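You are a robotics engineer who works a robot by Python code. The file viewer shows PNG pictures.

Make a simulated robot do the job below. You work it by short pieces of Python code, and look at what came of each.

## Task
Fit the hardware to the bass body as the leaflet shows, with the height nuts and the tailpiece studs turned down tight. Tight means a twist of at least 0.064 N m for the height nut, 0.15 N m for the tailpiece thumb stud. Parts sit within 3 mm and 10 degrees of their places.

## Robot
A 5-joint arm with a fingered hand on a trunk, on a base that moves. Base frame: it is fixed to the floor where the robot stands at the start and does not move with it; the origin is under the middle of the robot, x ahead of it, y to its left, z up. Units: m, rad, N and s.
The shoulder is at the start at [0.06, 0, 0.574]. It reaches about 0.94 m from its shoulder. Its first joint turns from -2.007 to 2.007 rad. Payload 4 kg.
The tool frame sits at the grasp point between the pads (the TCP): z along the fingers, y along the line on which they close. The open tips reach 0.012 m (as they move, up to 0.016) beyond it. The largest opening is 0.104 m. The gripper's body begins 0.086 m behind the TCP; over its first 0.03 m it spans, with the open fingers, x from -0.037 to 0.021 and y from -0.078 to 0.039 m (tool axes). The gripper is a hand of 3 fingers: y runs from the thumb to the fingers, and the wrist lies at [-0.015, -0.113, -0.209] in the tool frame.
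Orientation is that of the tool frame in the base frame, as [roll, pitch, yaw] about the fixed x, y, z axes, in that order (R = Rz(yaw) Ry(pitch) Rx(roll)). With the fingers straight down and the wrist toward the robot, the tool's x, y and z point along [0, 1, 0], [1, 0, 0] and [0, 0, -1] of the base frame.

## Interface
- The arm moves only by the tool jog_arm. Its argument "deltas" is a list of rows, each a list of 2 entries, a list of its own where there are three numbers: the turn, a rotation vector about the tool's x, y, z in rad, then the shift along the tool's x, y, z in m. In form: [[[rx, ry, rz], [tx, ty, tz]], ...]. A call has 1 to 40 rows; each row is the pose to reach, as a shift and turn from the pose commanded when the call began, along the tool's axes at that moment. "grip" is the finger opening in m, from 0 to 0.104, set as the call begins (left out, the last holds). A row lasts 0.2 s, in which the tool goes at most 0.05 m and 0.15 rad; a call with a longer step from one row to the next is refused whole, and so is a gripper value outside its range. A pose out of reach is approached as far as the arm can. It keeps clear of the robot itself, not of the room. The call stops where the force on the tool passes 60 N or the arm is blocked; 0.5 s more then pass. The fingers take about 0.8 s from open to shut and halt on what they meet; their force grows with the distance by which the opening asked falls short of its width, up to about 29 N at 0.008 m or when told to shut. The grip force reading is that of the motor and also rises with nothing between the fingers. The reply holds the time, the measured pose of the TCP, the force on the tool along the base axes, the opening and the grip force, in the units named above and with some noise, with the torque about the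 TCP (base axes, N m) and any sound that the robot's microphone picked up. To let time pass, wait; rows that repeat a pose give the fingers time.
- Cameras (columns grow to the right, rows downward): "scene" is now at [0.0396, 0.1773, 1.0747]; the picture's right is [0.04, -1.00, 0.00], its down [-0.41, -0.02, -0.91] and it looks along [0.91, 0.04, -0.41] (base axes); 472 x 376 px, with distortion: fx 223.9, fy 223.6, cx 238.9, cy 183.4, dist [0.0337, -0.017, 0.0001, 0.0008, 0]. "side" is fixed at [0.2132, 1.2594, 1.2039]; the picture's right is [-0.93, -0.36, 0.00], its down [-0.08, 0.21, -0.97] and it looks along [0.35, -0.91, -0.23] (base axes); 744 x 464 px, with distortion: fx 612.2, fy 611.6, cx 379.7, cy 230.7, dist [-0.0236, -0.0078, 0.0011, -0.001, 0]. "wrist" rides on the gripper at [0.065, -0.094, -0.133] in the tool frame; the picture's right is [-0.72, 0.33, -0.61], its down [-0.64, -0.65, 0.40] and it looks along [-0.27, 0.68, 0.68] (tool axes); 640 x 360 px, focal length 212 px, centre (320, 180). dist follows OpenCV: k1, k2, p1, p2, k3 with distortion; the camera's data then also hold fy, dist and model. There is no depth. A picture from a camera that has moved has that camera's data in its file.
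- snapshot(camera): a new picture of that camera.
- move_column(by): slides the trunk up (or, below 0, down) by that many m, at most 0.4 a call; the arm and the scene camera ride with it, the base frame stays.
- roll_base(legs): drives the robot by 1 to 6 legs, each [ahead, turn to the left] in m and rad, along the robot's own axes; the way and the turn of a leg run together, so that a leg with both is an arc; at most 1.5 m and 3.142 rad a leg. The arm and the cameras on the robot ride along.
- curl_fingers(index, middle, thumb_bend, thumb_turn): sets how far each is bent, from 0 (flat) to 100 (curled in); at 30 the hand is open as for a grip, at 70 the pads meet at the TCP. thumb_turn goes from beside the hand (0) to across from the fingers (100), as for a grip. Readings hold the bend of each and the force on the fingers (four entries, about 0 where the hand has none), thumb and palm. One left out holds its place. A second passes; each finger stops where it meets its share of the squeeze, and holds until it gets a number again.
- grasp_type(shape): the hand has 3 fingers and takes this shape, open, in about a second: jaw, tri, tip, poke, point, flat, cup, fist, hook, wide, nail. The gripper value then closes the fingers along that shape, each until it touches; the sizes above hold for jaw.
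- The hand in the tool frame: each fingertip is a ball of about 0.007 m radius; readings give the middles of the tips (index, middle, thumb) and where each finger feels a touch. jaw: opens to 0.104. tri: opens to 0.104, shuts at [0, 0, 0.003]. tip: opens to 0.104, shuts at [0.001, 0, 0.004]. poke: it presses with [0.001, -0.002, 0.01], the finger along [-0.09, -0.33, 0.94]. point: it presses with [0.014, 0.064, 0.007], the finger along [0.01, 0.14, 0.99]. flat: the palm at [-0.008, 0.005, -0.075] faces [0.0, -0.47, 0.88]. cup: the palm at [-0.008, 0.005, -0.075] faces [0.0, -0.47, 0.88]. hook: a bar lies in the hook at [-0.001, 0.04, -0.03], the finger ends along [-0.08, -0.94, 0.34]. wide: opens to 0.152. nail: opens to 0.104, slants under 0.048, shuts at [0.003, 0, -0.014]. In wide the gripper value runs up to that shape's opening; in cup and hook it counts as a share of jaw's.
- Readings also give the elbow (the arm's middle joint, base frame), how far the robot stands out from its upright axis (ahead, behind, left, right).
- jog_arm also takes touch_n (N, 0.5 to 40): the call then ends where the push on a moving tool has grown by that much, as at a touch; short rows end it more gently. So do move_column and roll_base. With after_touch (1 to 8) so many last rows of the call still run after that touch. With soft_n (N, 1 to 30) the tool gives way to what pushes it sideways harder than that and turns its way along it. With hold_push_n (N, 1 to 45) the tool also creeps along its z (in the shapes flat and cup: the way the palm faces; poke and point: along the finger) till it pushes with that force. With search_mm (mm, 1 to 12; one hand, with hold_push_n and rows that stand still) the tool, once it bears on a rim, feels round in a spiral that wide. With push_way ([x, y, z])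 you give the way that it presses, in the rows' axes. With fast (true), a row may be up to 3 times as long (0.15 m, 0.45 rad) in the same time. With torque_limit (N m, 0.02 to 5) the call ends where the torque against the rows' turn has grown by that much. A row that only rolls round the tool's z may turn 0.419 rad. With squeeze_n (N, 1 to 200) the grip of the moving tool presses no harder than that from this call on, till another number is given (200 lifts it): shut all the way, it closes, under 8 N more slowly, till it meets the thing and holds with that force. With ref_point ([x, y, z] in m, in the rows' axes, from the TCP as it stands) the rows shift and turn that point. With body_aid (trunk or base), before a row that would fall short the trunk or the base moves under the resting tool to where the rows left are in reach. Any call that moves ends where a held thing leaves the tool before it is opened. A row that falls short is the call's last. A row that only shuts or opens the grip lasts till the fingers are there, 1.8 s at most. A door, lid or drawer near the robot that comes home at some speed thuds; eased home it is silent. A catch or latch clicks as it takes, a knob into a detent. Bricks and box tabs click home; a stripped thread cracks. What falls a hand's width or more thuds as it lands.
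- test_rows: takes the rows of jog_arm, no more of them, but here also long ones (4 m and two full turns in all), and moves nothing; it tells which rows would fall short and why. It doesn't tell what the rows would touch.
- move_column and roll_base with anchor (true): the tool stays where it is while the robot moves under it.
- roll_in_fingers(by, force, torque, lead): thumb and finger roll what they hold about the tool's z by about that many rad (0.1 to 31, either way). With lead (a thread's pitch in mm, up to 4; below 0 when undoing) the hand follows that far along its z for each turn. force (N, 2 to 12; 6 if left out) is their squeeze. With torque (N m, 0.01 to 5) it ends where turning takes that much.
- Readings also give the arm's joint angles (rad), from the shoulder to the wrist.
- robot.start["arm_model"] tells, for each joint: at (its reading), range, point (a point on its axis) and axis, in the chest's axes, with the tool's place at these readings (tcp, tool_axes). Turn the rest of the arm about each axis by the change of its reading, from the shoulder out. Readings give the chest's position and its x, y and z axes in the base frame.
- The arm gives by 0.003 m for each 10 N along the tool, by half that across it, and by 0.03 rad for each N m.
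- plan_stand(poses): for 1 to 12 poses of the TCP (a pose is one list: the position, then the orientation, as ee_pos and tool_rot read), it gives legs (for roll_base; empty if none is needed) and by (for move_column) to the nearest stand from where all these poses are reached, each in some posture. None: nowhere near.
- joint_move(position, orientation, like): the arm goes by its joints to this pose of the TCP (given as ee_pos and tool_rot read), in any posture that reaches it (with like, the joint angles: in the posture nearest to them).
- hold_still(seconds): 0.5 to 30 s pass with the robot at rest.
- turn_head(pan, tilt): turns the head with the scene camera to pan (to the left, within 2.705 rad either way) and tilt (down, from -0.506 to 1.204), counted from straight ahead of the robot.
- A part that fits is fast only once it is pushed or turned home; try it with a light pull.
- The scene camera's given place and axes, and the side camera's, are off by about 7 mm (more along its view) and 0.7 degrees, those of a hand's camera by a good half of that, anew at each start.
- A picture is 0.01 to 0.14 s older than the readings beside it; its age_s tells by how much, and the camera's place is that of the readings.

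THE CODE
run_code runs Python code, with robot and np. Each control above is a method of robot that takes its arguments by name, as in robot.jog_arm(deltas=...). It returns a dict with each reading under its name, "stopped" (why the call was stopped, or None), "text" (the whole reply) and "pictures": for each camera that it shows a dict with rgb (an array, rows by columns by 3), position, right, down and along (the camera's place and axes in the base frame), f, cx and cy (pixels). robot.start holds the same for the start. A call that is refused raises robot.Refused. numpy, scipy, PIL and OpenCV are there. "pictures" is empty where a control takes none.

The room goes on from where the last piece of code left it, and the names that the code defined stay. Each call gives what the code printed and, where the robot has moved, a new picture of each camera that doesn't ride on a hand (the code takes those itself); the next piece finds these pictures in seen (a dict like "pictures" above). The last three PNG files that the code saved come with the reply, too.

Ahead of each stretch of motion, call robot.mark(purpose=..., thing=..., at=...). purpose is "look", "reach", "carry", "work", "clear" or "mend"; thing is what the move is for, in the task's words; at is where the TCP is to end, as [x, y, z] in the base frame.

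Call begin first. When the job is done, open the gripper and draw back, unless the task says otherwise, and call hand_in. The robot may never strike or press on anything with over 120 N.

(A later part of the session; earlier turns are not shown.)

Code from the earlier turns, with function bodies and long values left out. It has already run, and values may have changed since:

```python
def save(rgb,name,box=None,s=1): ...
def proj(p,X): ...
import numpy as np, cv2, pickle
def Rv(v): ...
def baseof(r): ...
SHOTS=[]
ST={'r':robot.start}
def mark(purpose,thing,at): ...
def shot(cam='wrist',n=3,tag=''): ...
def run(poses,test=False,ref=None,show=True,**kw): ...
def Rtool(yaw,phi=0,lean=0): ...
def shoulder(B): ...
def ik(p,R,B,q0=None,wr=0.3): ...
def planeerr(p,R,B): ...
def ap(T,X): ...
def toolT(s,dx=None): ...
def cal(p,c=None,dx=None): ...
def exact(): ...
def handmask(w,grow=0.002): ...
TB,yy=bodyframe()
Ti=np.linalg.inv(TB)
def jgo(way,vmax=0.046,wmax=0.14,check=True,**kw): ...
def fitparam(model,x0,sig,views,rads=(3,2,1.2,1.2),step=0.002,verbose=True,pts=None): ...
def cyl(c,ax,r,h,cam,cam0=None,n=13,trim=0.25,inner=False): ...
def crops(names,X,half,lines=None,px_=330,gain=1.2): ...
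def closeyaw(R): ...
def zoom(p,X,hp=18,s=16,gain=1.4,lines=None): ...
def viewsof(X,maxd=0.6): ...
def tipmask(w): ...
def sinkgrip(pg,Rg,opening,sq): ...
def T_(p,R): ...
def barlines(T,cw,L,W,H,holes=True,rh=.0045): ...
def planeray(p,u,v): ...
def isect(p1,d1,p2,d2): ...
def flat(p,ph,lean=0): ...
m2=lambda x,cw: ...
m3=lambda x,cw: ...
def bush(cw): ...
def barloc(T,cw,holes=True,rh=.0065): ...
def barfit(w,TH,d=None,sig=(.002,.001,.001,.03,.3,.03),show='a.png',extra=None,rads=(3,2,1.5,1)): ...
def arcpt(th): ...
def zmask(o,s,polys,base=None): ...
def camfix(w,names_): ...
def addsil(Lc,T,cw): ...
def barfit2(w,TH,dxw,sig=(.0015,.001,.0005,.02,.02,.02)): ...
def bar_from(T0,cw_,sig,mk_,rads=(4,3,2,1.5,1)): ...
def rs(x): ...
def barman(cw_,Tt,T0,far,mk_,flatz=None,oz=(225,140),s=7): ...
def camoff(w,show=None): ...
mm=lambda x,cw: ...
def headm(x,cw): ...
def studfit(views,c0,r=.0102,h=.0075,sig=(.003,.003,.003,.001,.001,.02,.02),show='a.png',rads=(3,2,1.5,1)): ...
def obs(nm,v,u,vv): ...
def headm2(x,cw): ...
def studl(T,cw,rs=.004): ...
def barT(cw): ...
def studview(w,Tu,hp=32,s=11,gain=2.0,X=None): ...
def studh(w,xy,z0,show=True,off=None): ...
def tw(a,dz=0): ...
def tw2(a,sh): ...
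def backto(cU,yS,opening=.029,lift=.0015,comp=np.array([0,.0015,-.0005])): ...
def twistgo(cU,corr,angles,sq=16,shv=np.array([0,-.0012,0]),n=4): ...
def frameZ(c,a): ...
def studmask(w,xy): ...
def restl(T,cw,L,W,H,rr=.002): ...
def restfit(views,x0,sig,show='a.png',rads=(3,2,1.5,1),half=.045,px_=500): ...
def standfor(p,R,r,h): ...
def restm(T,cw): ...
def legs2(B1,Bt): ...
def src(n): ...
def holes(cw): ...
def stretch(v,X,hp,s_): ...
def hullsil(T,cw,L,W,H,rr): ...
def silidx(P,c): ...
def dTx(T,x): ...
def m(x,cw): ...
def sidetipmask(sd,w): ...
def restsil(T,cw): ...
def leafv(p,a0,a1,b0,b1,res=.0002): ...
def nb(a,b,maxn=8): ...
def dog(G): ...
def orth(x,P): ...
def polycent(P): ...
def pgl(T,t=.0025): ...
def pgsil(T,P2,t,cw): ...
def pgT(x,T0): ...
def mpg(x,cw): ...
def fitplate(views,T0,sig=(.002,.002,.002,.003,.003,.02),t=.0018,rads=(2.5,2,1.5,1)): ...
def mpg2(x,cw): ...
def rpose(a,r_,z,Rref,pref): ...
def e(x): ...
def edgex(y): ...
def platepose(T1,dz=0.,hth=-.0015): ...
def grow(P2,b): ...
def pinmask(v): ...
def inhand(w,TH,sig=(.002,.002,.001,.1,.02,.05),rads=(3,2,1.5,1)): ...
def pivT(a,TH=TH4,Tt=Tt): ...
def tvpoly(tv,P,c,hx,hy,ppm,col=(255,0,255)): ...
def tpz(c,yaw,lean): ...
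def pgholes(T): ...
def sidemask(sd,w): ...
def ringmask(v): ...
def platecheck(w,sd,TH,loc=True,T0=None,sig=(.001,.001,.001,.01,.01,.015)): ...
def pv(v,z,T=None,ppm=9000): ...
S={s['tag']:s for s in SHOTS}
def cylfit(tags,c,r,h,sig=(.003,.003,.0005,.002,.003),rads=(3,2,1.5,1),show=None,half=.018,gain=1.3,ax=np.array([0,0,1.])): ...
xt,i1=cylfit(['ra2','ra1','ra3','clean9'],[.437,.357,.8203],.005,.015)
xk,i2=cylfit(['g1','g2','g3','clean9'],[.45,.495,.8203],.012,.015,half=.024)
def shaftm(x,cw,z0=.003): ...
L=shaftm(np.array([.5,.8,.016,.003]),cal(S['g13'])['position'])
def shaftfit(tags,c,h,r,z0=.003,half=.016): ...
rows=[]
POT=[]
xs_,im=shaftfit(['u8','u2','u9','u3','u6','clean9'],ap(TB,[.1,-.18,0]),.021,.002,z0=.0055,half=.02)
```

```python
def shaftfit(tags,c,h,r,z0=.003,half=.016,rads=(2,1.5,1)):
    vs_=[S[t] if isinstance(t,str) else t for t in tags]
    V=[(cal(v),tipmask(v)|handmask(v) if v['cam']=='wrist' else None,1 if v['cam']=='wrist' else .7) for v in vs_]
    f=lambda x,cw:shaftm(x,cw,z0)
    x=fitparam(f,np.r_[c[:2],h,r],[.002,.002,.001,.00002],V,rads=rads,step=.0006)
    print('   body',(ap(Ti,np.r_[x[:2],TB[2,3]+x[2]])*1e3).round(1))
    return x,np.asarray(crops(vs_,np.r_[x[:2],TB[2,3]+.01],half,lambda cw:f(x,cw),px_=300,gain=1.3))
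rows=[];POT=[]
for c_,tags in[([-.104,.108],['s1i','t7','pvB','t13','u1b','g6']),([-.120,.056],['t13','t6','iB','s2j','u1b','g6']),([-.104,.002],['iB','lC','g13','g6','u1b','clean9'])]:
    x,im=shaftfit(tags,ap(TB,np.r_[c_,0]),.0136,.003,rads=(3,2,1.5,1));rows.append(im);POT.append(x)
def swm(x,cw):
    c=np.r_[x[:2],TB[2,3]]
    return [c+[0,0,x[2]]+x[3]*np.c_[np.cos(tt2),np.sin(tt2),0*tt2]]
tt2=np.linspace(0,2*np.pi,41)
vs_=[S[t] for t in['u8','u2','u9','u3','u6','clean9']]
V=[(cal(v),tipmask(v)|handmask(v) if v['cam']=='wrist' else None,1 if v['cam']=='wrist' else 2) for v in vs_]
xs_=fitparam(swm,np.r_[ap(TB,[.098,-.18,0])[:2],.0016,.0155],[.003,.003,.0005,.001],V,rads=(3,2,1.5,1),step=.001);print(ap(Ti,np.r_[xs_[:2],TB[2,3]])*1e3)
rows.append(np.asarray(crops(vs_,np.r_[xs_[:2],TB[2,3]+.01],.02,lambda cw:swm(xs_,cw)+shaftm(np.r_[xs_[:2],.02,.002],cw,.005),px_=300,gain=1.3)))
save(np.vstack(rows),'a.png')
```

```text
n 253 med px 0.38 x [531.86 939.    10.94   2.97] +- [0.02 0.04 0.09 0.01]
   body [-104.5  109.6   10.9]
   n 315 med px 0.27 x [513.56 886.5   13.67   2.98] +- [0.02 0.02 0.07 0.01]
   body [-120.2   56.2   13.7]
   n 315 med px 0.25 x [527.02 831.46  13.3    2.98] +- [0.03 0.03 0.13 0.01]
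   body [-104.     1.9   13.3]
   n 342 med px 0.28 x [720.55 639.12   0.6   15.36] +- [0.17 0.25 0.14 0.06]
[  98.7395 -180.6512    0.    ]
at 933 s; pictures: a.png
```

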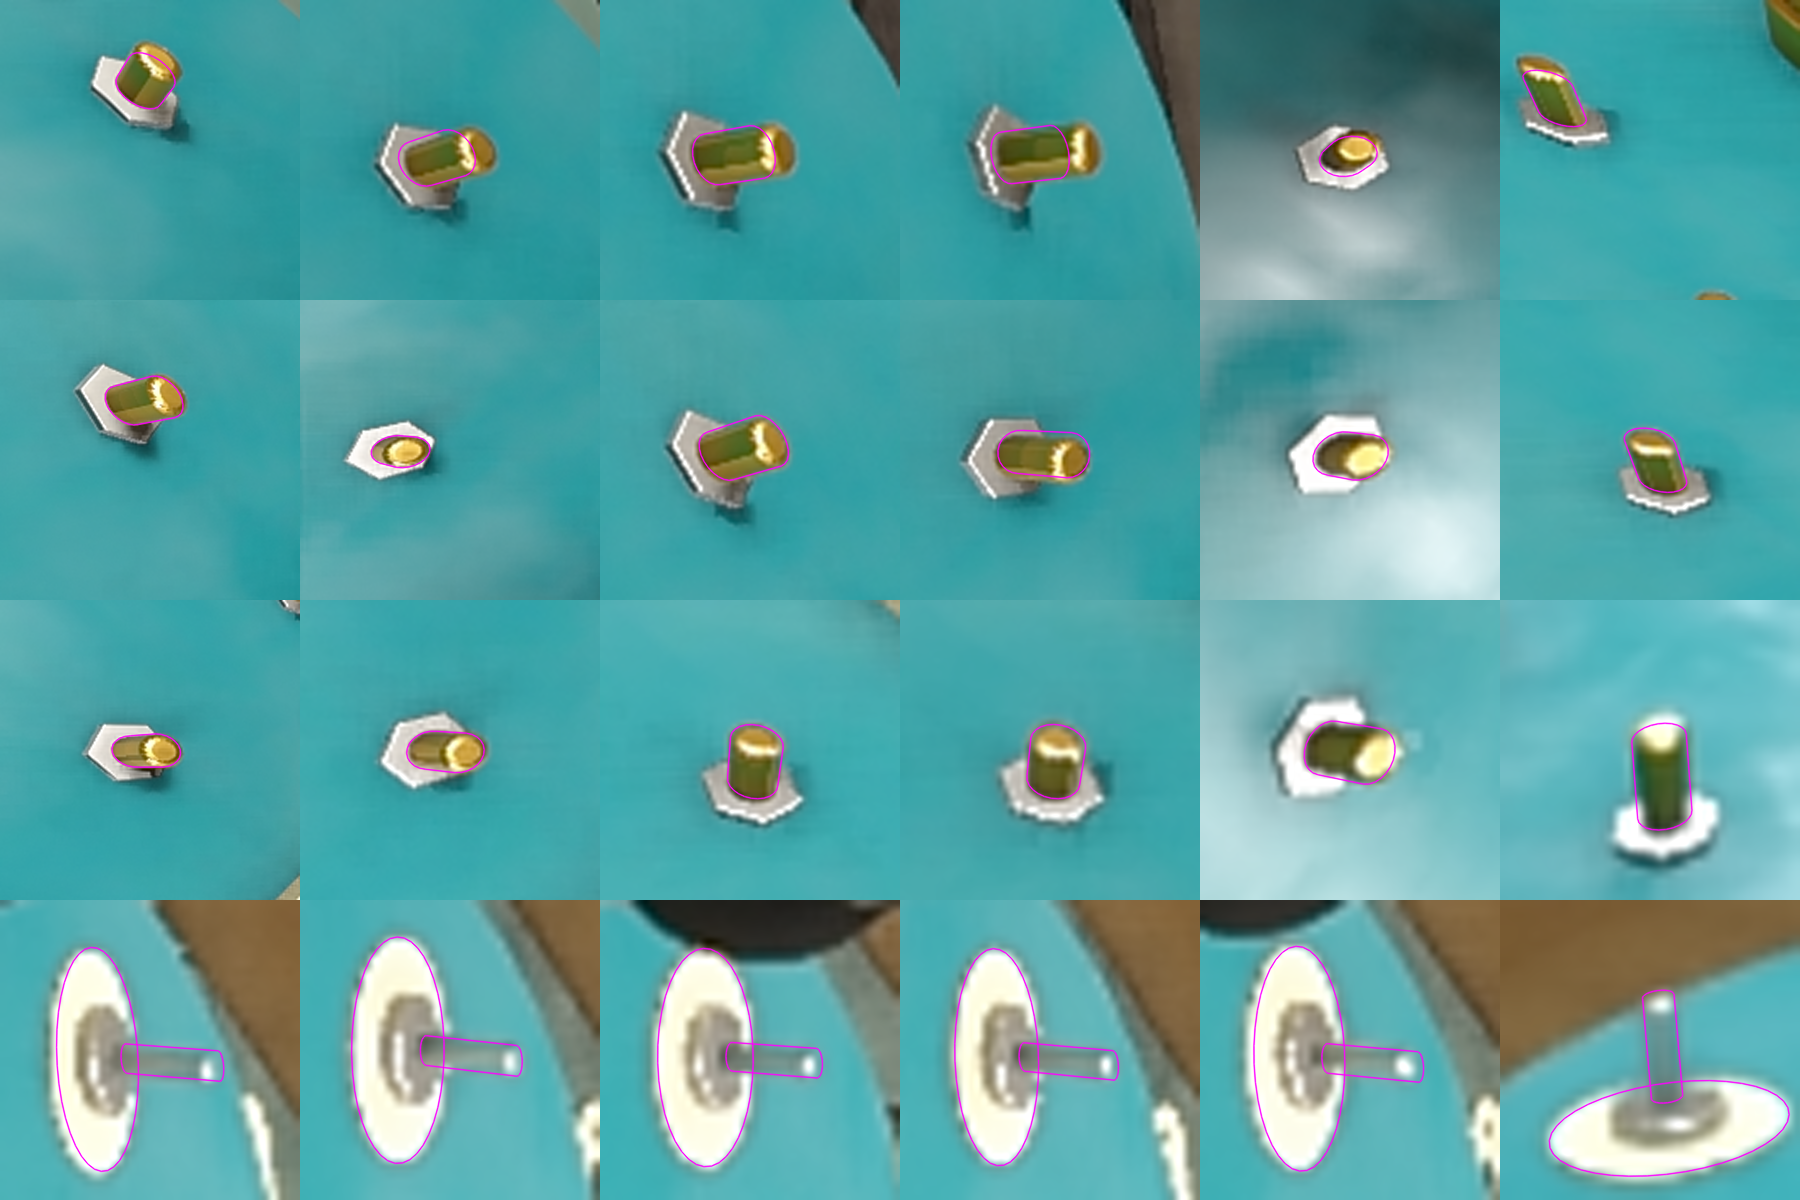

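```python
POTB=np.array([[-.1042,.1098,.0138],[-.1201,.0561,.0138],[-.104,.0019,.0138]]);SWB=np.array([.0983,-.1803,.0197])
KJ=np.array([-.0025,.0004,.0036])
def vert(c,pin,lean=0.,B=None):
    """tool straight down (no slant) with its point pin at c"""
    B=baseof(ST['r']) if B is None else B;c=np.array(c);s_=shoulder(B);a=np.arctan2(*(c[:2]-s_)[::-1])
    from scipy.optimize import brentq
    f=lambda y:planeerr(c-(Rtool(y)@Rv([lean,0,0]))@pin,Rtool(y)@Rv([lean,0,0]),B)
    y=brentq(f,a-.5,a+.5);R=Rtool(y)@Rv([lean,0,0]);return c-R@pin,R
B=baseof(ST['r']);s2=shoulder(B)
K1=np.array([.4515,.4935,.8203])
pg_,Rg_=vert(K1+[0,0,.0100],KJ);print(pg_,np.degrees(closeyaw(Rg_)),ik(pg_,Rg_,B)[0])
p0,R0=exact()
ph_,Rh_=vert(K1+[0,0,.045],KJ)
way=[(p0+[-.002,-.004,.022],R0),vert([.495,.60,.897],KJ),(ph_,Rh_)]
t_=run([(pg_,Rg_)],test=True,ref=exact())
mark('reach','knob',pg_)
if 'every row' in t_['text']:
    r=jgo(way,grip=.034,squeeze_n=7)
    w=shot('wrist',6,'k1');sd=shot('side',6,'k1d');S={s['tag']:s for s in SHOTS}
    xk,im=cylfit([w,sd],K1,.012,.0148,sig=(.002,.002,.0005,.0002,.0005),half=.028,show='a.png')
```

```text
[0.4522 0.4959 0.8339] -24.933606959290323 [ 1.5668  0.2459  2.2004  0.0494 -0.    ]
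1 every row is in reach
fingertips at the last pose, as now bent (base frame): [[0.456, 0.501, 0.831], [0.449, 0.487, 0.833], [0.448, 0.497, 0.833]]
   path clear 0.32 min z 0.869
t 935.9 F [-0.5, 0.4, -0.6] T [0.01, 0.0, 0.0] gap 0.0337 gf 0.0 ff [0.0, 0.1, 0.0, 0.1, 0.0] q [1.566 0.171 2.175 0.152 0.002] B [-0.0225  0.6338  1.1316  0.9715]
   at [0.4524 0.4964 0.8691] err mm [0.2328 0.462  0.1624] deg [ 0.054   0.0988 -0.0021]
   n 204 med px 0.12 x [451.09 494.06 819.95  12.06  14.53] +- [0.1  0.18 0.21 0.09 0.25]
at 936 s; pictures: scene, side, a.png
```

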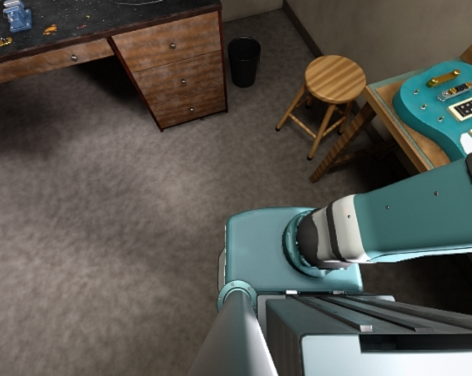

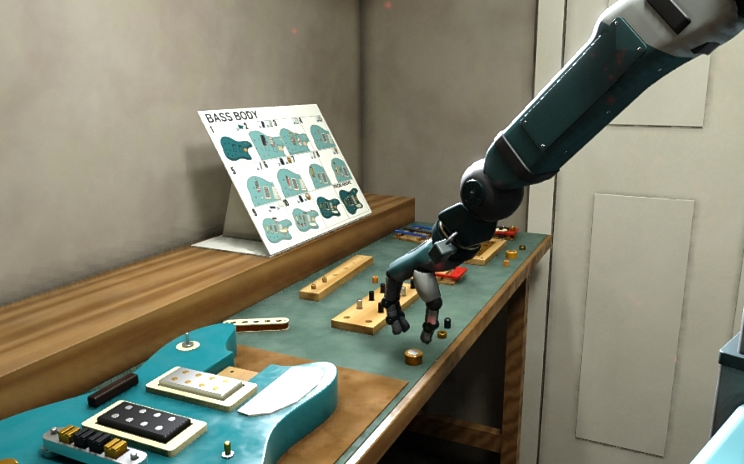

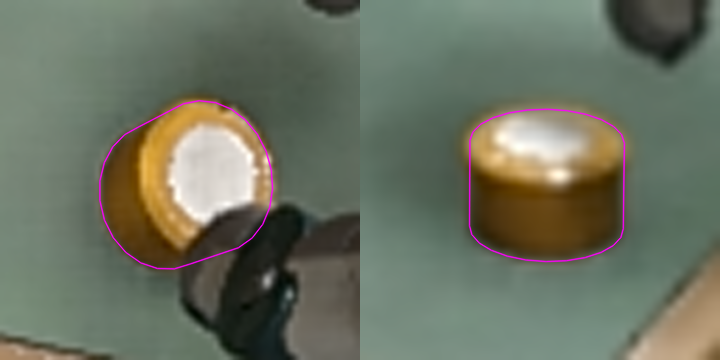

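```python
K1=np.r_[xk[:2],.8203]
pg_,Rg_=vert(K1+[0,0,.0106],KJ)
r=sinkgrip(pg_,Rg_,.032,8)
p,R=exact();print((p-pg_)*1e3)
w=shot('wrist',6,'k2');sd=shot('side',6,'k2d');S={s['tag']:s for s in SHOTS}
xk,im=cylfit([w,sd],K1,.012,.0146,sig=(.002,.002,.0003,.0001,.0003),half=.028,show='a.png')
THk=np.linalg.inv(toolT(w))@T_(np.r_[xk[:2],.8200],np.eye(3));print(THk[:3,3]*1e3)
```

```text
t 936.9 F [-0.2, 0.6, 0.3] T [0.0, -0.01, -0.01] gap 0.0342 gf 0.1 ff [0.0, 0.0, 0.0, 0.0, 0.0] q [1.566 0.239 2.206 0.052 0.   ] B [-0.0226  0.6338  1.1316  0.9715]
   err mm [-0.2804  0.9066  1.9   ] rot deg [ 0.0626  0.1347 -0.0175]
t 938.5 F [-1.1, 0.3, 1.3] T [-0.04, 0.0, -0.02] gap 0.016 gf 5.7 ff [2.8, 3.0, 0.1, 0.0, 6.0] q [1.566 0.241 2.206 0.051 0.002] B [-0.0226  0.6338  1.1316  0.9715]
   >> mean force: [-0.06, 0.19, 0.52] | touch: [[0.0034, 0.0105, 0.0041], [-0.009, 0.0113, 0.0045], [-0.0017, -0.0115, 0.0034]]
   tips [[0.0065, 0.0151, 0.0038], [-0.011, 0.0155, 0.0048], [0.0002, -0.0174, 0.0032]] ff [2.8, 3.0, 0.1, 0.0, 6.0, 0.0]
[-0.0628  0.5999  0.3028]
   n 131 med px 0.14 x [450.2  494.77 820.09  12.06  14.28] +- [0.16 0.2  0.2  0.08 0.2 ]
[-2.7604 -0.3714 14.8004]
at 939 s; pictures: scene, side, a.png
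```

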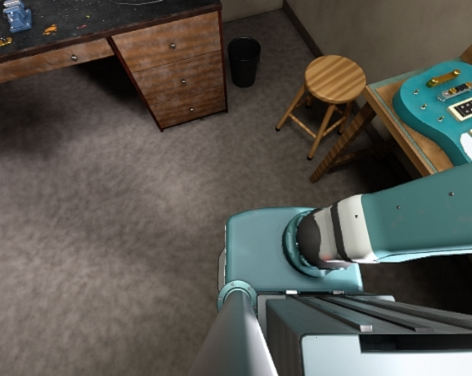

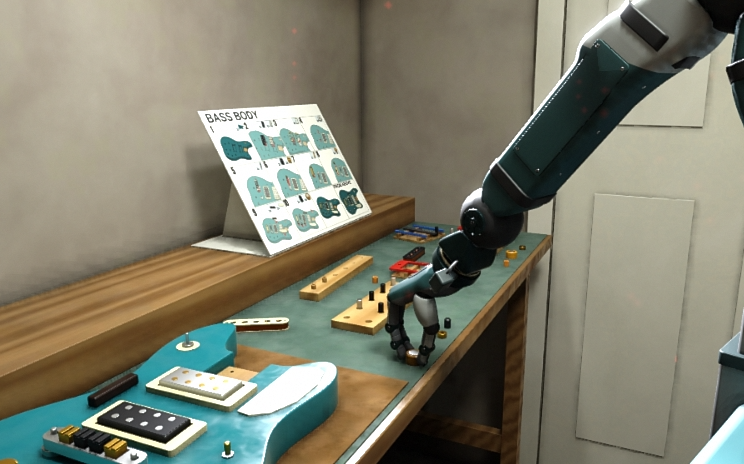

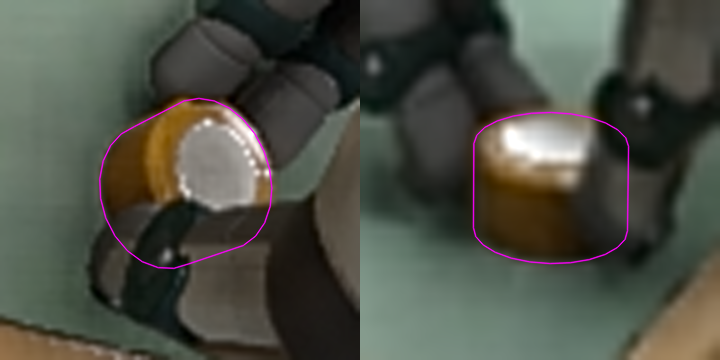

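```python
KB=THk[:3,3].copy()
def overpot(i,gap): return vert(ap(TB,POTB[i])+[0,0,gap],KB)
p0,R0=exact()
way=[(p0+[0,.002,.03],R0),vert([.50,.62,.898],KB),vert([.528,.85,.903],KB),overpot(0,.017)]
mark('carry','knob',overpot(0,-.010)[0])
r=jgo(way,vmax=.042)
w=shot('wrist',8,'k3');S={s['tag']:s for s in SHOTS}
def knobl(T,cw): return cyl(ap(T,[0,0,.0143]),T[:3,2],.01206,.0143,cw)
def potl(c,cw): return shaftm(np.r_[c[:2],.0138,.003],cw)
im,o=zoom(w,ap(TB,POTB[0])+[0,0,.012],48,10,1.3,lambda cw:knobl(toolT(w)@THk,cw)+potl(ap(TB,POTB[0]),cw));save(im,'a.png')
save(w['rgb'],'b.png',s=1.8)
```

```text
path clear 0.322 min z 0.834
t 942.0 F [0.1, -0.7, -0.6] T [0.0, 0.0, 0.03] gap 0.0155 gf 5.6 ff [2.9, 3.4, 0.0, 0.0, 6.0] q [ 0.71   0.351  1.789  0.358 -0.002] B [-0.0226  0.6338  1.1316  0.9715]
   >> touch: [[0.0029, 0.0099, 0.0042], [-0.0085, 0.0117, 0.0043], [-0.0011, -0.0117, 0.003]]
   at [0.5302 0.9403 0.9087] err mm [-1.1948 -1.5663 -1.1533] deg [-0.0597  0.0672  0.0217]
at 942 s; pictures: scene, side, a.png, b.png
```

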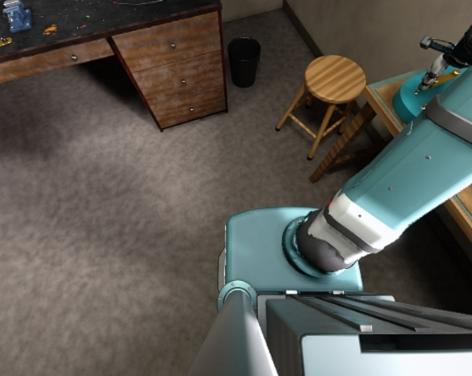

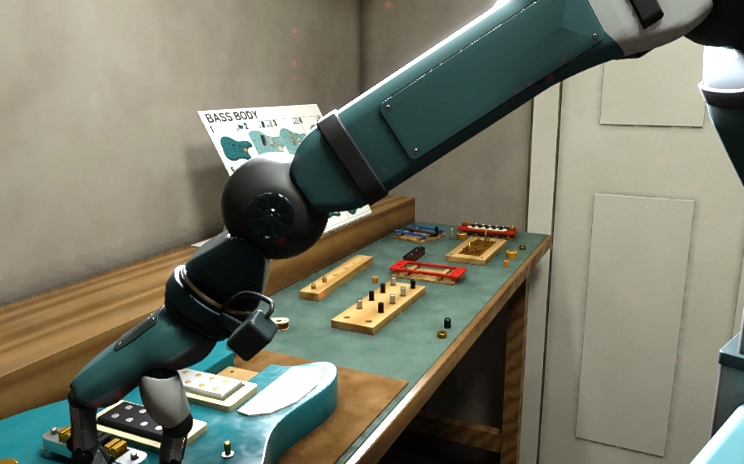

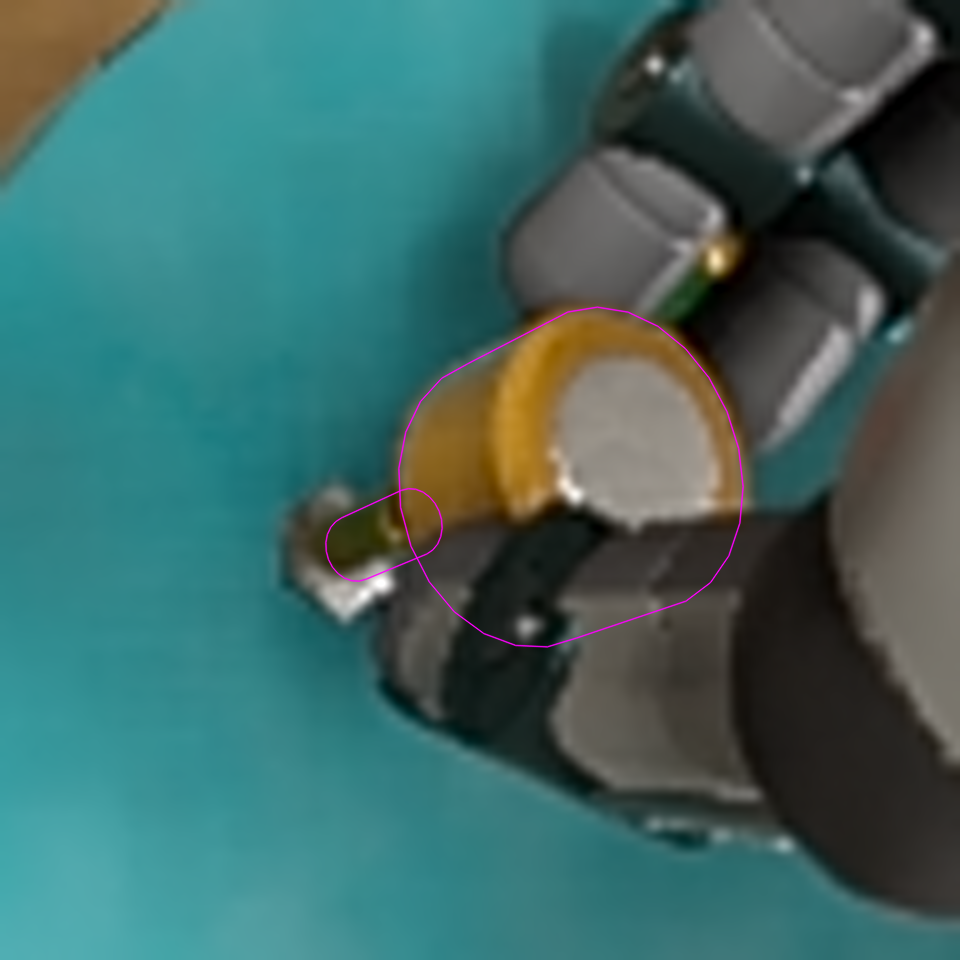

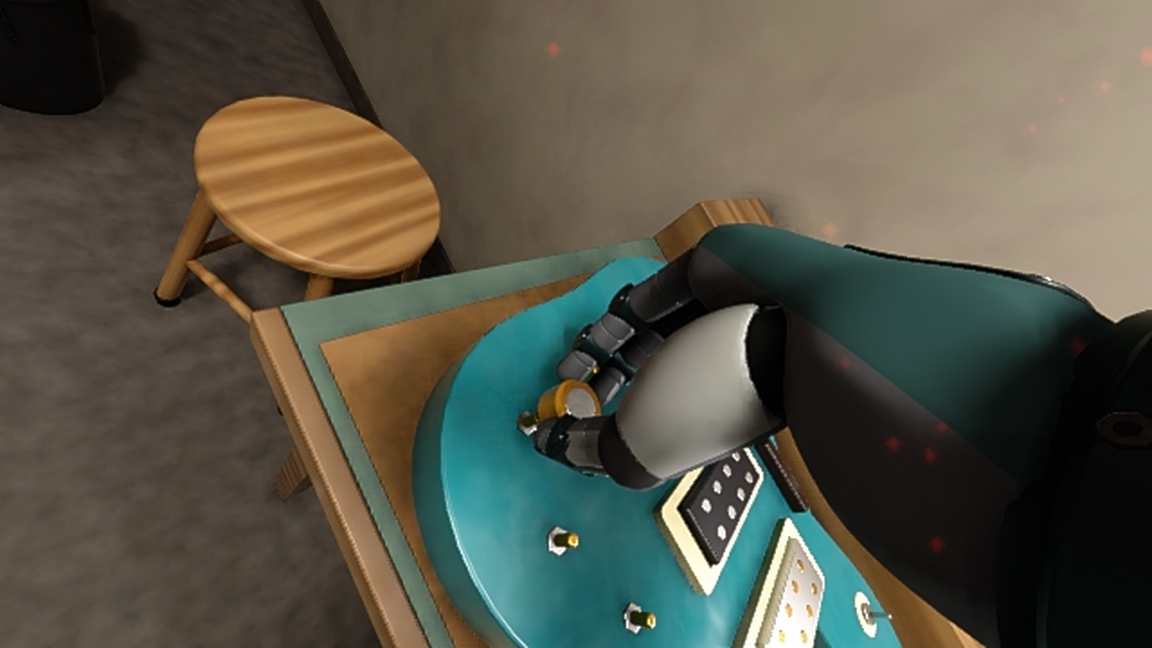

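```python
def silmask(v,T,r,h,pad=1):
    M=np.zeros(v['rgb'].shape[:2],np.uint8);P=np.vstack([ap(T,np.c_[r*np.cos(tt2),r*np.sin(tt2),np.full(len(tt2),z)]) for z in(0,h)])
    cv2.fillConvexPoly(M,cv2.convexHull(proj(cal(v),P).round().astype(np.int32)),1);return cv2.dilate(M,np.ones((2*pad+1,2*pad+1),np.uint8))>0
def locpots(w,idx,TH,extra=None,show=True,d0=np.zeros(3)):
    f=lambda x,cw:sum([[l+x for l in potl(ap(TB,POTB[i]),cw)] for i in idx],[])
    M=tipmask(w)|handmask(w)|silmask(w,toolT(w)@TH,.0122,.015,0)
    d=fitparam(f,d0.copy(),[.002,.002,.0007],[(cal(w),M,1)],rads=(2.5,2,1.5,1),step=.0006)
    if show: save(np.hstack([np.asarray(zoom(w,ap(TB,POTB[i])-[0,0,.005],16,14,1.3,lambda cw:f(d,cw))[0]) for i in idx]),'a.png')
    return d
d=locpots(w,[0,1,2],THk)
d1=locpots(w,[0],THk,show=False,d0=d)
# knob in the hand
f=lambda x,cw:knobl(toolT(w)@THk@T_(x[:3],Rv([x[3],x[4],0])),cw)
x=fitparam(f,np.zeros(5),[.001,.001,.0005,.03,.03],[(cal(w),tipmask(w)|handmask(w),1)],rads=(2,1.5,1),step=.0008)
print('knob foot - pot',(ap(toolT(w)@THk,x[:3])-ap(TB,POTB[0])-d)*1e3)
```

```text
n 144 med px 0.21 x [-1.26  0.63  0.66] +- [0.13 0.11 0.22]
   n 30 med px 0.11 x [-1.41  0.71  0.61] +- [0.47 0.13 0.68]
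   n 45 med px 0.09 x [ 0.39  0.08  0.07 -2.27  1.89] +- [ 0.28  0.35  0.42 24.31 25.88]
knob foot - pot [ 0.251 -1.875 15.264]
at 942 s; pictures: a.png
```

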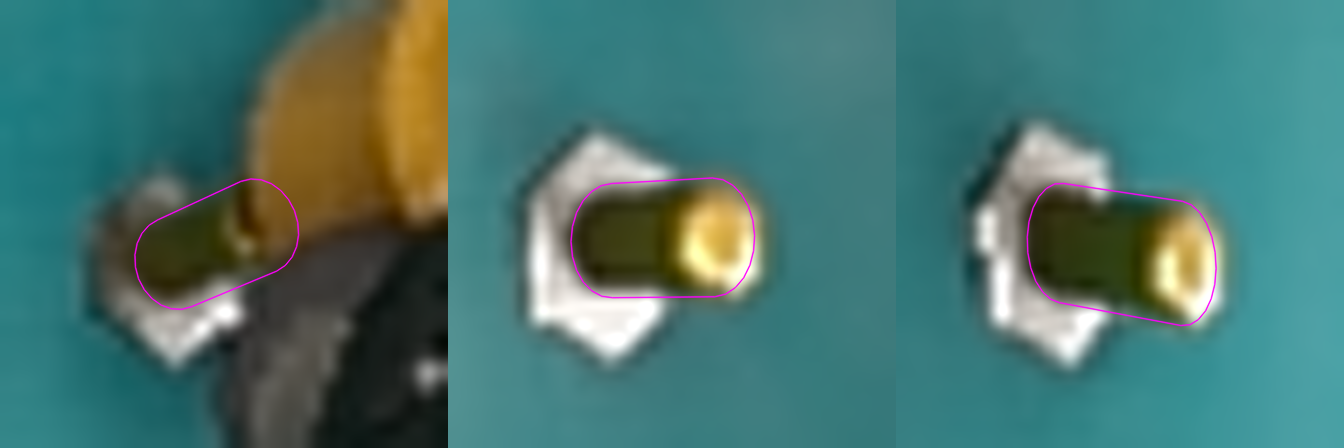

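```python
THk=THk@T_(x[:3]*.7,np.eye(3));KB=THk[:3,3].copy()
ST.pop('fix',None);p0,R0=exact()
off=ap(toolT(w)@THk,[0,0,0])-ap(TB,POTB[0])-d
p1=p0-off+[0,0,.0025];R1=vert(p1+R0@KB,KB)[1]
r=run([(p0+(p1-p0)*k,R1) for k in np.array([[.6,.6,.2],[1,1,.6],[1,1,.9],[1,1,1]])],ref=(p0,R0))
p,R=exact();print((p-p1)*1e3)
w=shot('wrist',8,'k4')
d=locpots(w,[1,2],THk,d0=d)
print('knob foot - pot',(ap(toolT(w)@THk,[0,0,0])-ap(TB,POTB[0])-d)*1e3)
im,o=zoom(w,ap(TB,POTB[0])+[0,0,.003],40,10,1.3,lambda cw:knobl(toolT(w)@THk,cw)+[l+d for l in potl(ap(TB,POTB[0]),cw)]);save(im,'b.png')
```

```text
t 943.0 F [0.4, -0.3, -0.3] T [0.02, 0.02, 0.04] gap 0.0155 gf 5.7 ff [3.0, 3.4, 0.0, 0.1, 6.0] q [0.705 0.367 1.801 0.328 0.002] B [-0.0225  0.6338  1.1316  0.9715]
   >> touch: [[0.0035, 0.0108, 0.004], [-0.0085, 0.0107, 0.0046], [-0.0006, -0.012, 0.0026]]
   err mm [-0.818  -0.5974  0.8102] rot deg [0.1427 0.1016 0.039 ]
[-0.706   0.0692  0.7658]
   n 112 med px 0.22 x [-0.56 -0.18  0.15] +- [0.23 0.23 0.34]
Traceback (most recent call last):
  File "code378", line 9, in <module>
    d=locpots(w,[1,2],THk,d0=d)
  File "code377", line 9, in locpots
    if show: save(np.hstack([np.asarray(zoom(w,ap(TB,POTB[i])-[0,0,.005],16,14,1.3,lambda cw:f(d,cw))[0]) for i in idx]),'a.png')
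                  ~~~~~~~~~^^^^^^^^^^^^^^^^^^^^^^^^^^^^^^^^^^^^^^^^^^^^^^^^^^^^^^^^^^^^^^^^^^^^^^^^^^^^^^^^^^^^^^^^^^^^^
ValueError: all the input array dimensions except for the concatenation axis must match exactly, but along dimension 0, the array at index 0 has size 448 and the array at index 1 has size 420
at 943 s; pictures: scene, side
```

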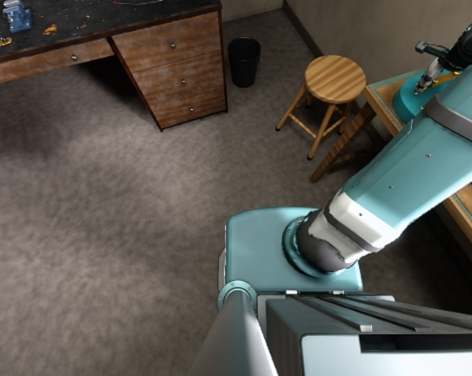

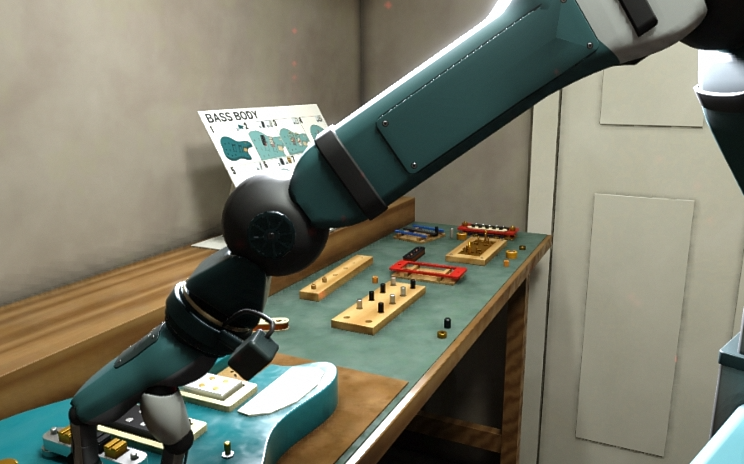

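```python
d=locpots(w,[1,2],THk,d0=d,show=False)
off=ap(toolT(w)@THk,[0,0,0])-ap(TB,POTB[0])-d;print('knob foot - pot',off*1e3)
im,o=zoom(w,ap(TB,POTB[0])+[0,0,.003],40,10,1.3,lambda cw:knobl(toolT(w)@THk,cw)+[l+d for l in potl(ap(TB,POTB[0]),cw)]+[np.c_[.0075*np.cos(tt2),.0075*np.sin(tt2),0*tt2]+ap(TB,POTB[0]*[1,1,0])+d+[0,0,.002]]);save(im,'b.png')
```

```text
n 112 med px 0.22 x [-0.56 -0.18  0.15] +- [0.23 0.23 0.34]
knob foot - pot [-1.405   0.9058  3.7657]
at 943 s; pictures: b.png
```

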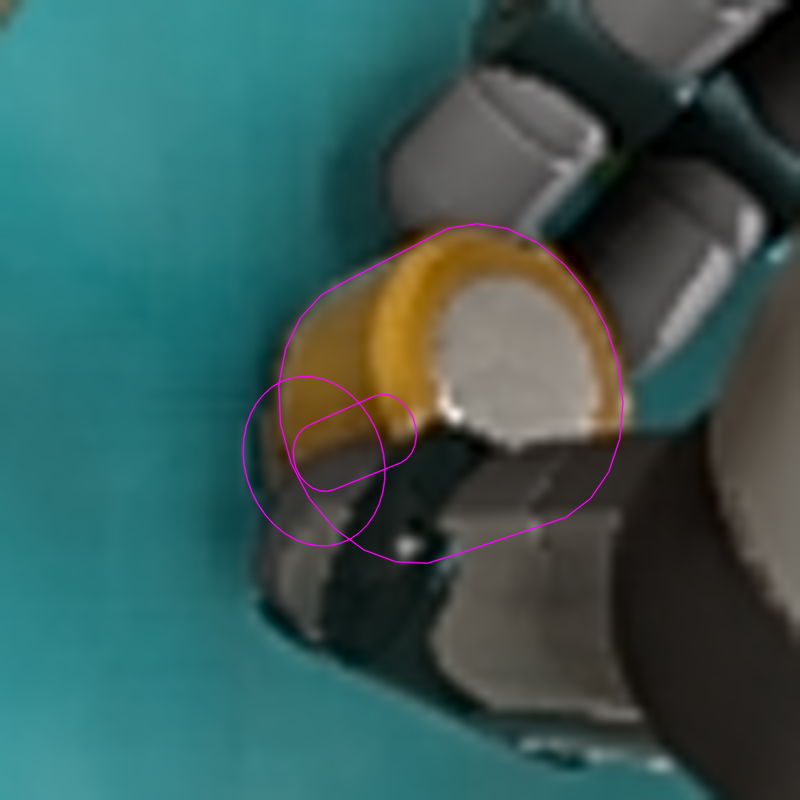

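```python
p0,R0=exact();p1=p0+[.0012,-.0007,0]
mark('work','knob',p1-[0,0,.014])
r=run([(p1-[0,0,z],R0) for z in(.0008,.002,.0035,.005,.007,.009,.011,.013,.015)],ref=(p0,R0),touch_n=5,squeeze_n=14)
p,R=exact();print((p-p0)*1e3,r['stopped'])
w=shot('wrist',8,'k5')
d=locpots(w,[1],THk,d0=d,show=False)
off=ap(toolT(w)@THk,[0,0,0])-ap(TB,POTB[0])-d;print('knob foot - pot',off*1e3)
im,o=zoom(w,ap(TB,POTB[0])+[0,0,.003],40,10,1.3,lambda cw:knobl(toolT(w)@THk,cw));save(im,'b.png')
```

```text
t 944.9 F [-0.7, -0.4, 3.2] T [-0.04, 0.02, -0.02] gap 0.0153 gf 14.2 ff [7.9, 5.9, 0.0, 0.1, 13.4] q [0.705 0.379 1.801 0.316 0.002] B [-0.0227  0.6338  1.1317  0.9714]
   >> touch: [[0.0031, 0.0104, 0.004], [-0.0095, 0.0104, 0.0043], [0.0002, -0.0118, 0.0029]] | stopped in row 7: the force on the tool changed by as much as was asked; the commanded pose now lies on the row's line, as far along as the tool got
   err mm [2.588  2.3335 9.3444] rot deg [ 0.127  -0.066  -0.0135]
[ 2.6524  1.2504 -5.0016] stopped in row 7: the force on the tool changed by as much as was asked; the commanded pose now lies on the row's line, as far along as the tool got
   n 55 med px 0.25 x [-0.09  0.47  0.09] +- [0.41 0.35 0.64]
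knob foot - pot [ 0.8002  1.5216 -1.1726]
at 945 s; pictures: scene, side, b.png
```

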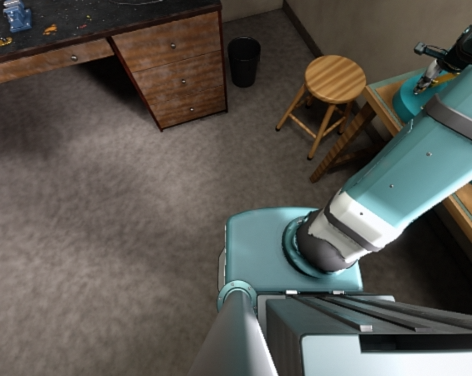

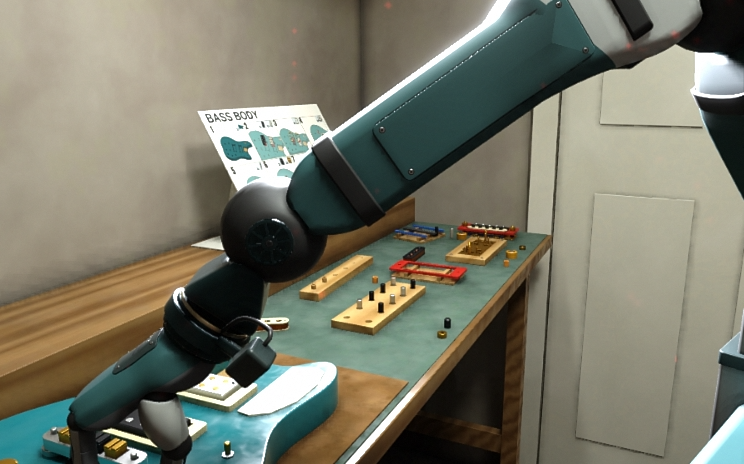

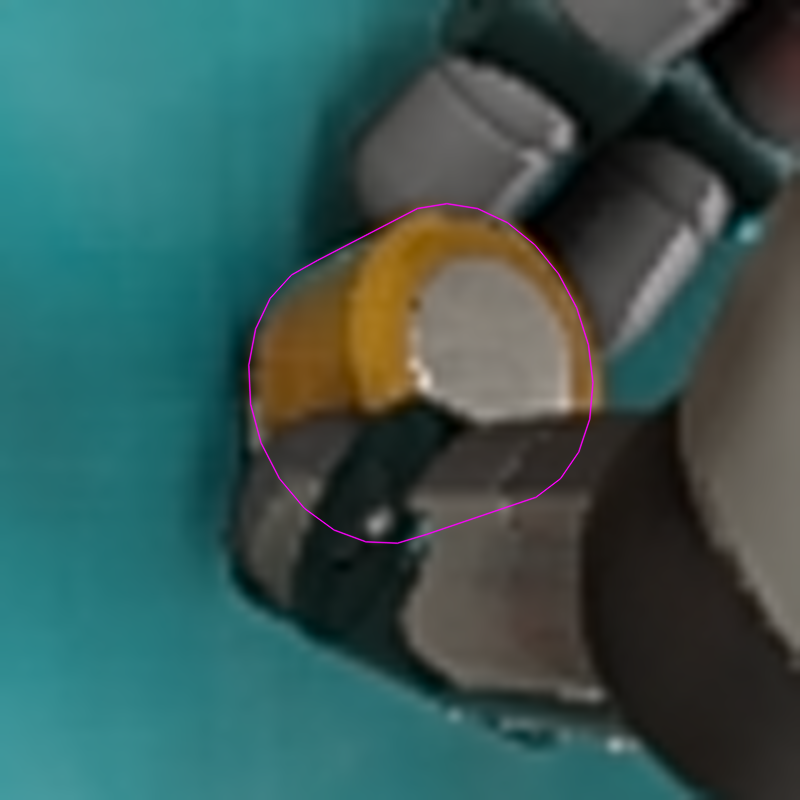

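```python
f=lambda x,cw:knobl(toolT(w)@THk@T_(x[:3],Rv([x[3],x[4],0])),cw)
x=fitparam(f,np.zeros(5),[.001,.001,.0007,.03,.03],[(cal(w),tipmask(w)|handmask(w),1)],rads=(2,1.5,1),step=.0008)
Tk=toolT(w)@THk@T_(x[:3],Rv([x[3],x[4],0]));print('shift in world',(Tk[:3,3]-(toolT(w)@THk)[:3,3])*1e3,'axis',Tk[:3,2])
for idx in([1],[1,2]):
    d_=locpots(w,idx,THk,d0=d,show=False);print(idx,'knob foot - pot',(Tk[:3,3]-ap(TB,POTB[0])-d_)*1e3)
print(ST['r']['fingertips'])
save(w['rgb'],'a.png',box=(220,160,440,360),s=5)
```

```text
n 39 med px 0.09 x [-0.17 -0.42 -0.03  7.64 -0.85] +- [ 0.33  0.43  0.55 25.42 26.84]
shift in world [ 0.205  -0.4001 -0.0288] axis [ 0.0033 -0.0075  1.    ]
   n 55 med px 0.25 x [-0.06  0.45  0.04] +- [0.41 0.35 0.64]
[1] knob foot - pot [ 0.9731  1.1468 -1.1514]
   n 110 med px 0.27 x [ 0.11  0.36 -0.06] +- [0.23 0.24 0.36]
[1, 2] knob foot - pot [ 0.8014  1.2302 -1.0528]
[[0.0064, 0.0139, 0.0045], [-0.0105, 0.0147, 0.0044], [0.0012, -0.0167, 0.0029]]
at 945 s; pictures: a.png
```

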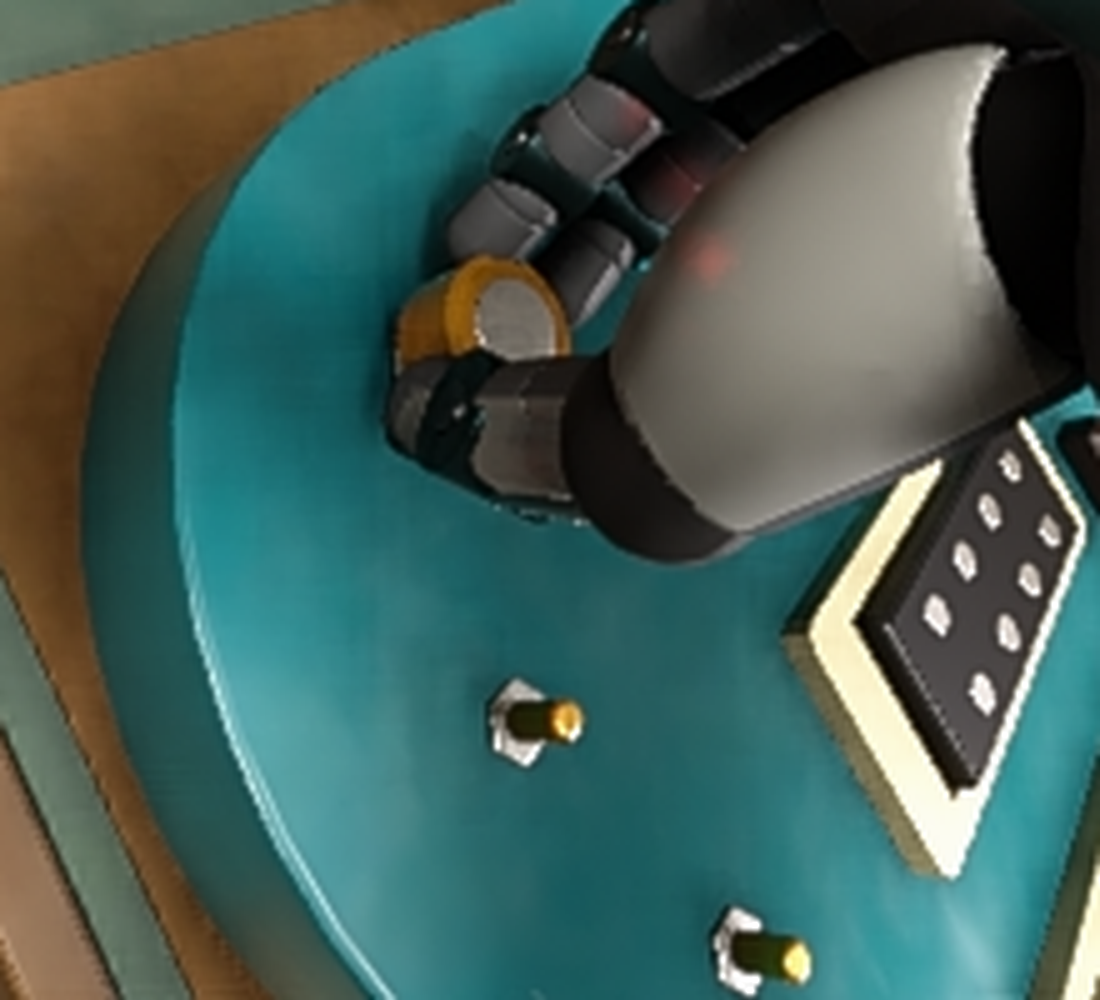

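```python
p0,R0=exact()
zs=(.001,.003,.0055,.008,.0105,.013,.0155,.018,.0205,.023)
r=run([(p0-[0,0,z],R0) for z in zs],ref=(p0,R0),touch_n=16,squeeze_n=22)
p,R=exact();print((p-p0)*1e3,r['stopped'])
w=shot('wrist',8,'k6')
x=fitparam(f,np.zeros(5),[.001,.001,.002,.03,.03],[(cal(w),tipmask(w)|handmask(w),1)],rads=(3,2,1.5,1),step=.0008)
Tk=toolT(w)@THk@T_(x[:3],Rv([x[3],x[4],0]))
d=locpots(w,[1],THk,d0=d,show=False);print('knob foot - pot top',(Tk[:3,3]-ap(TB,POTB[0])-d)*1e3,'axis',Tk[:3,2])
im,o=zoom(w,ap(TB,POTB[0])+[0,0,.0],40,10,1.3,lambda cw:knobl(Tk,cw));save(im,'b.png')
```

```text
t 947.4 F [-3.6, 1.1, 4.6] T [0.0, -0.02, -0.05] gap 0.0149 gf 22.2 ff [11.0, 7.2, 0.1, 0.0, 22.7] q [0.705 0.393 1.817 0.279 0.002] B [-0.0209  0.6329  1.1316  0.9719]
   >> touch: [[0.0047, 0.0079, 0.0031], [-0.009, 0.0101, 0.0045], [0.0003, -0.0131, 0.0028]] | heard: snap | stopped in row 10: the force on the tool changed by as much as was asked; the commanded pose now lies on the row's line, as far along as the tool got
   err mm [-1.3644 -0.3169 12.846 ] rot deg [ 0.0037 -0.4349  0.0138]
[ -0.5641   0.0899 -10.4035] stopped in row 10: the force on the tool changed by as much as was asked; the commanded pose now lies on the row's line, as far along as the tool got
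   n 36 med px 0.10 x [-0.31 -0.49  0.69 -0.7  -1.06] +- [ 0.48  0.61  0.8  25.97 27.35]
   n 55 med px 0.25 x [0.3  0.41 0.25] +- [0.44 0.37 0.63]
knob foot - pot top [  0.1017   1.1326 -11.046 ] axis [-0.0094 -0.0033  1.    ]
at 947 s; pictures: scene, side, b.png
```

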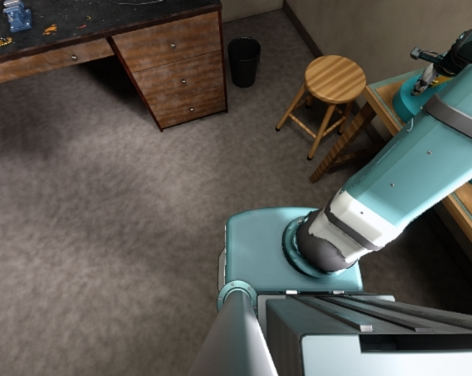

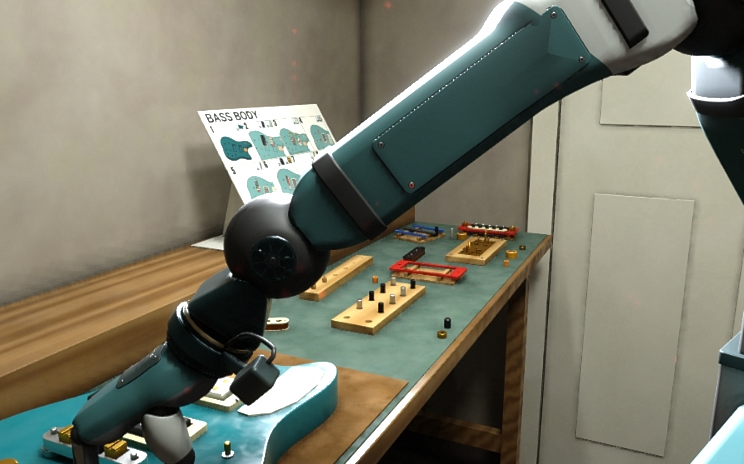

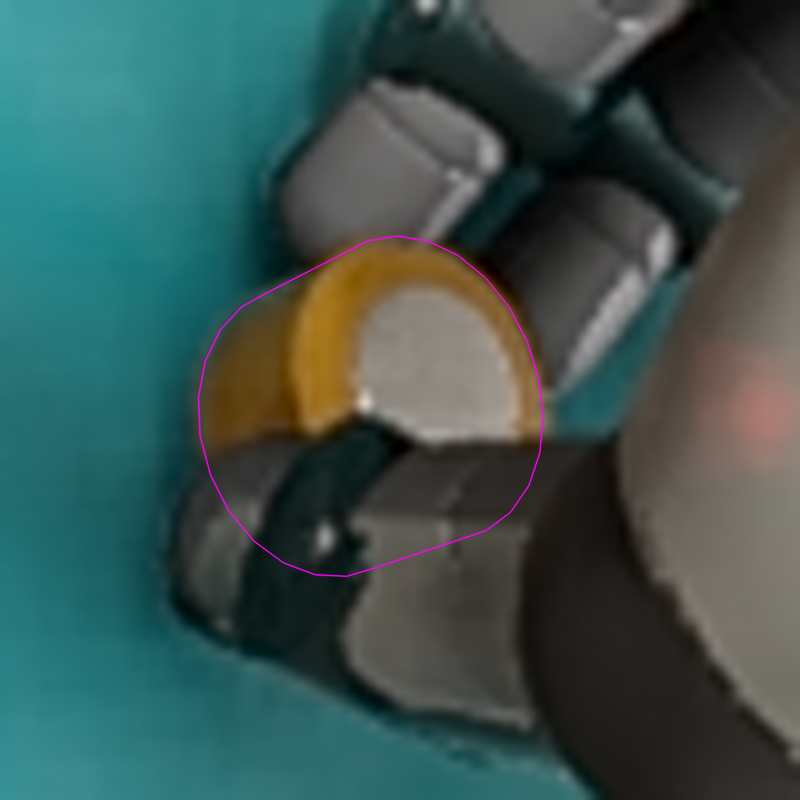

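```python
p0,R0=exact()
r=run([(p0+[0,0,z],R0) for z in(.002,.0035,.0045,.0045,.0045)],ref=(p0,R0),squeeze_n=10)
p,R=exact();print((p-p0)*1e3,r['mean force'] if 'mean force' in r else '')
CMD=(p0+[0,0,.0045],R0)
```

```text
t 948.6 F [-1.5, 2.2, -1.4] T [-0.05, 0.02, -0.02] gap 0.0156 gf 10.4 ff [6.0, 4.0, 0.0, 0.0, 10.2] q [0.705 0.391 1.815 0.286 0.002] B [-0.0205  0.6333  1.1317  0.972 ]
   >> mean force: [-2.6, 1.47, -1.49] | touch: [[0.0044, 0.0088, 0.0045], [-0.0095, 0.0107, 0.0037], [0.0004, -0.0127, 0.0029]]
   err mm [-0.1003 -0.7068 -3.4505] rot deg [-0.1251  0.206   0.053 ]
[ 0.6914 -0.3576  1.0438] [-2.6, 1.47, -1.49]
at 949 s; pictures: scene, side
```

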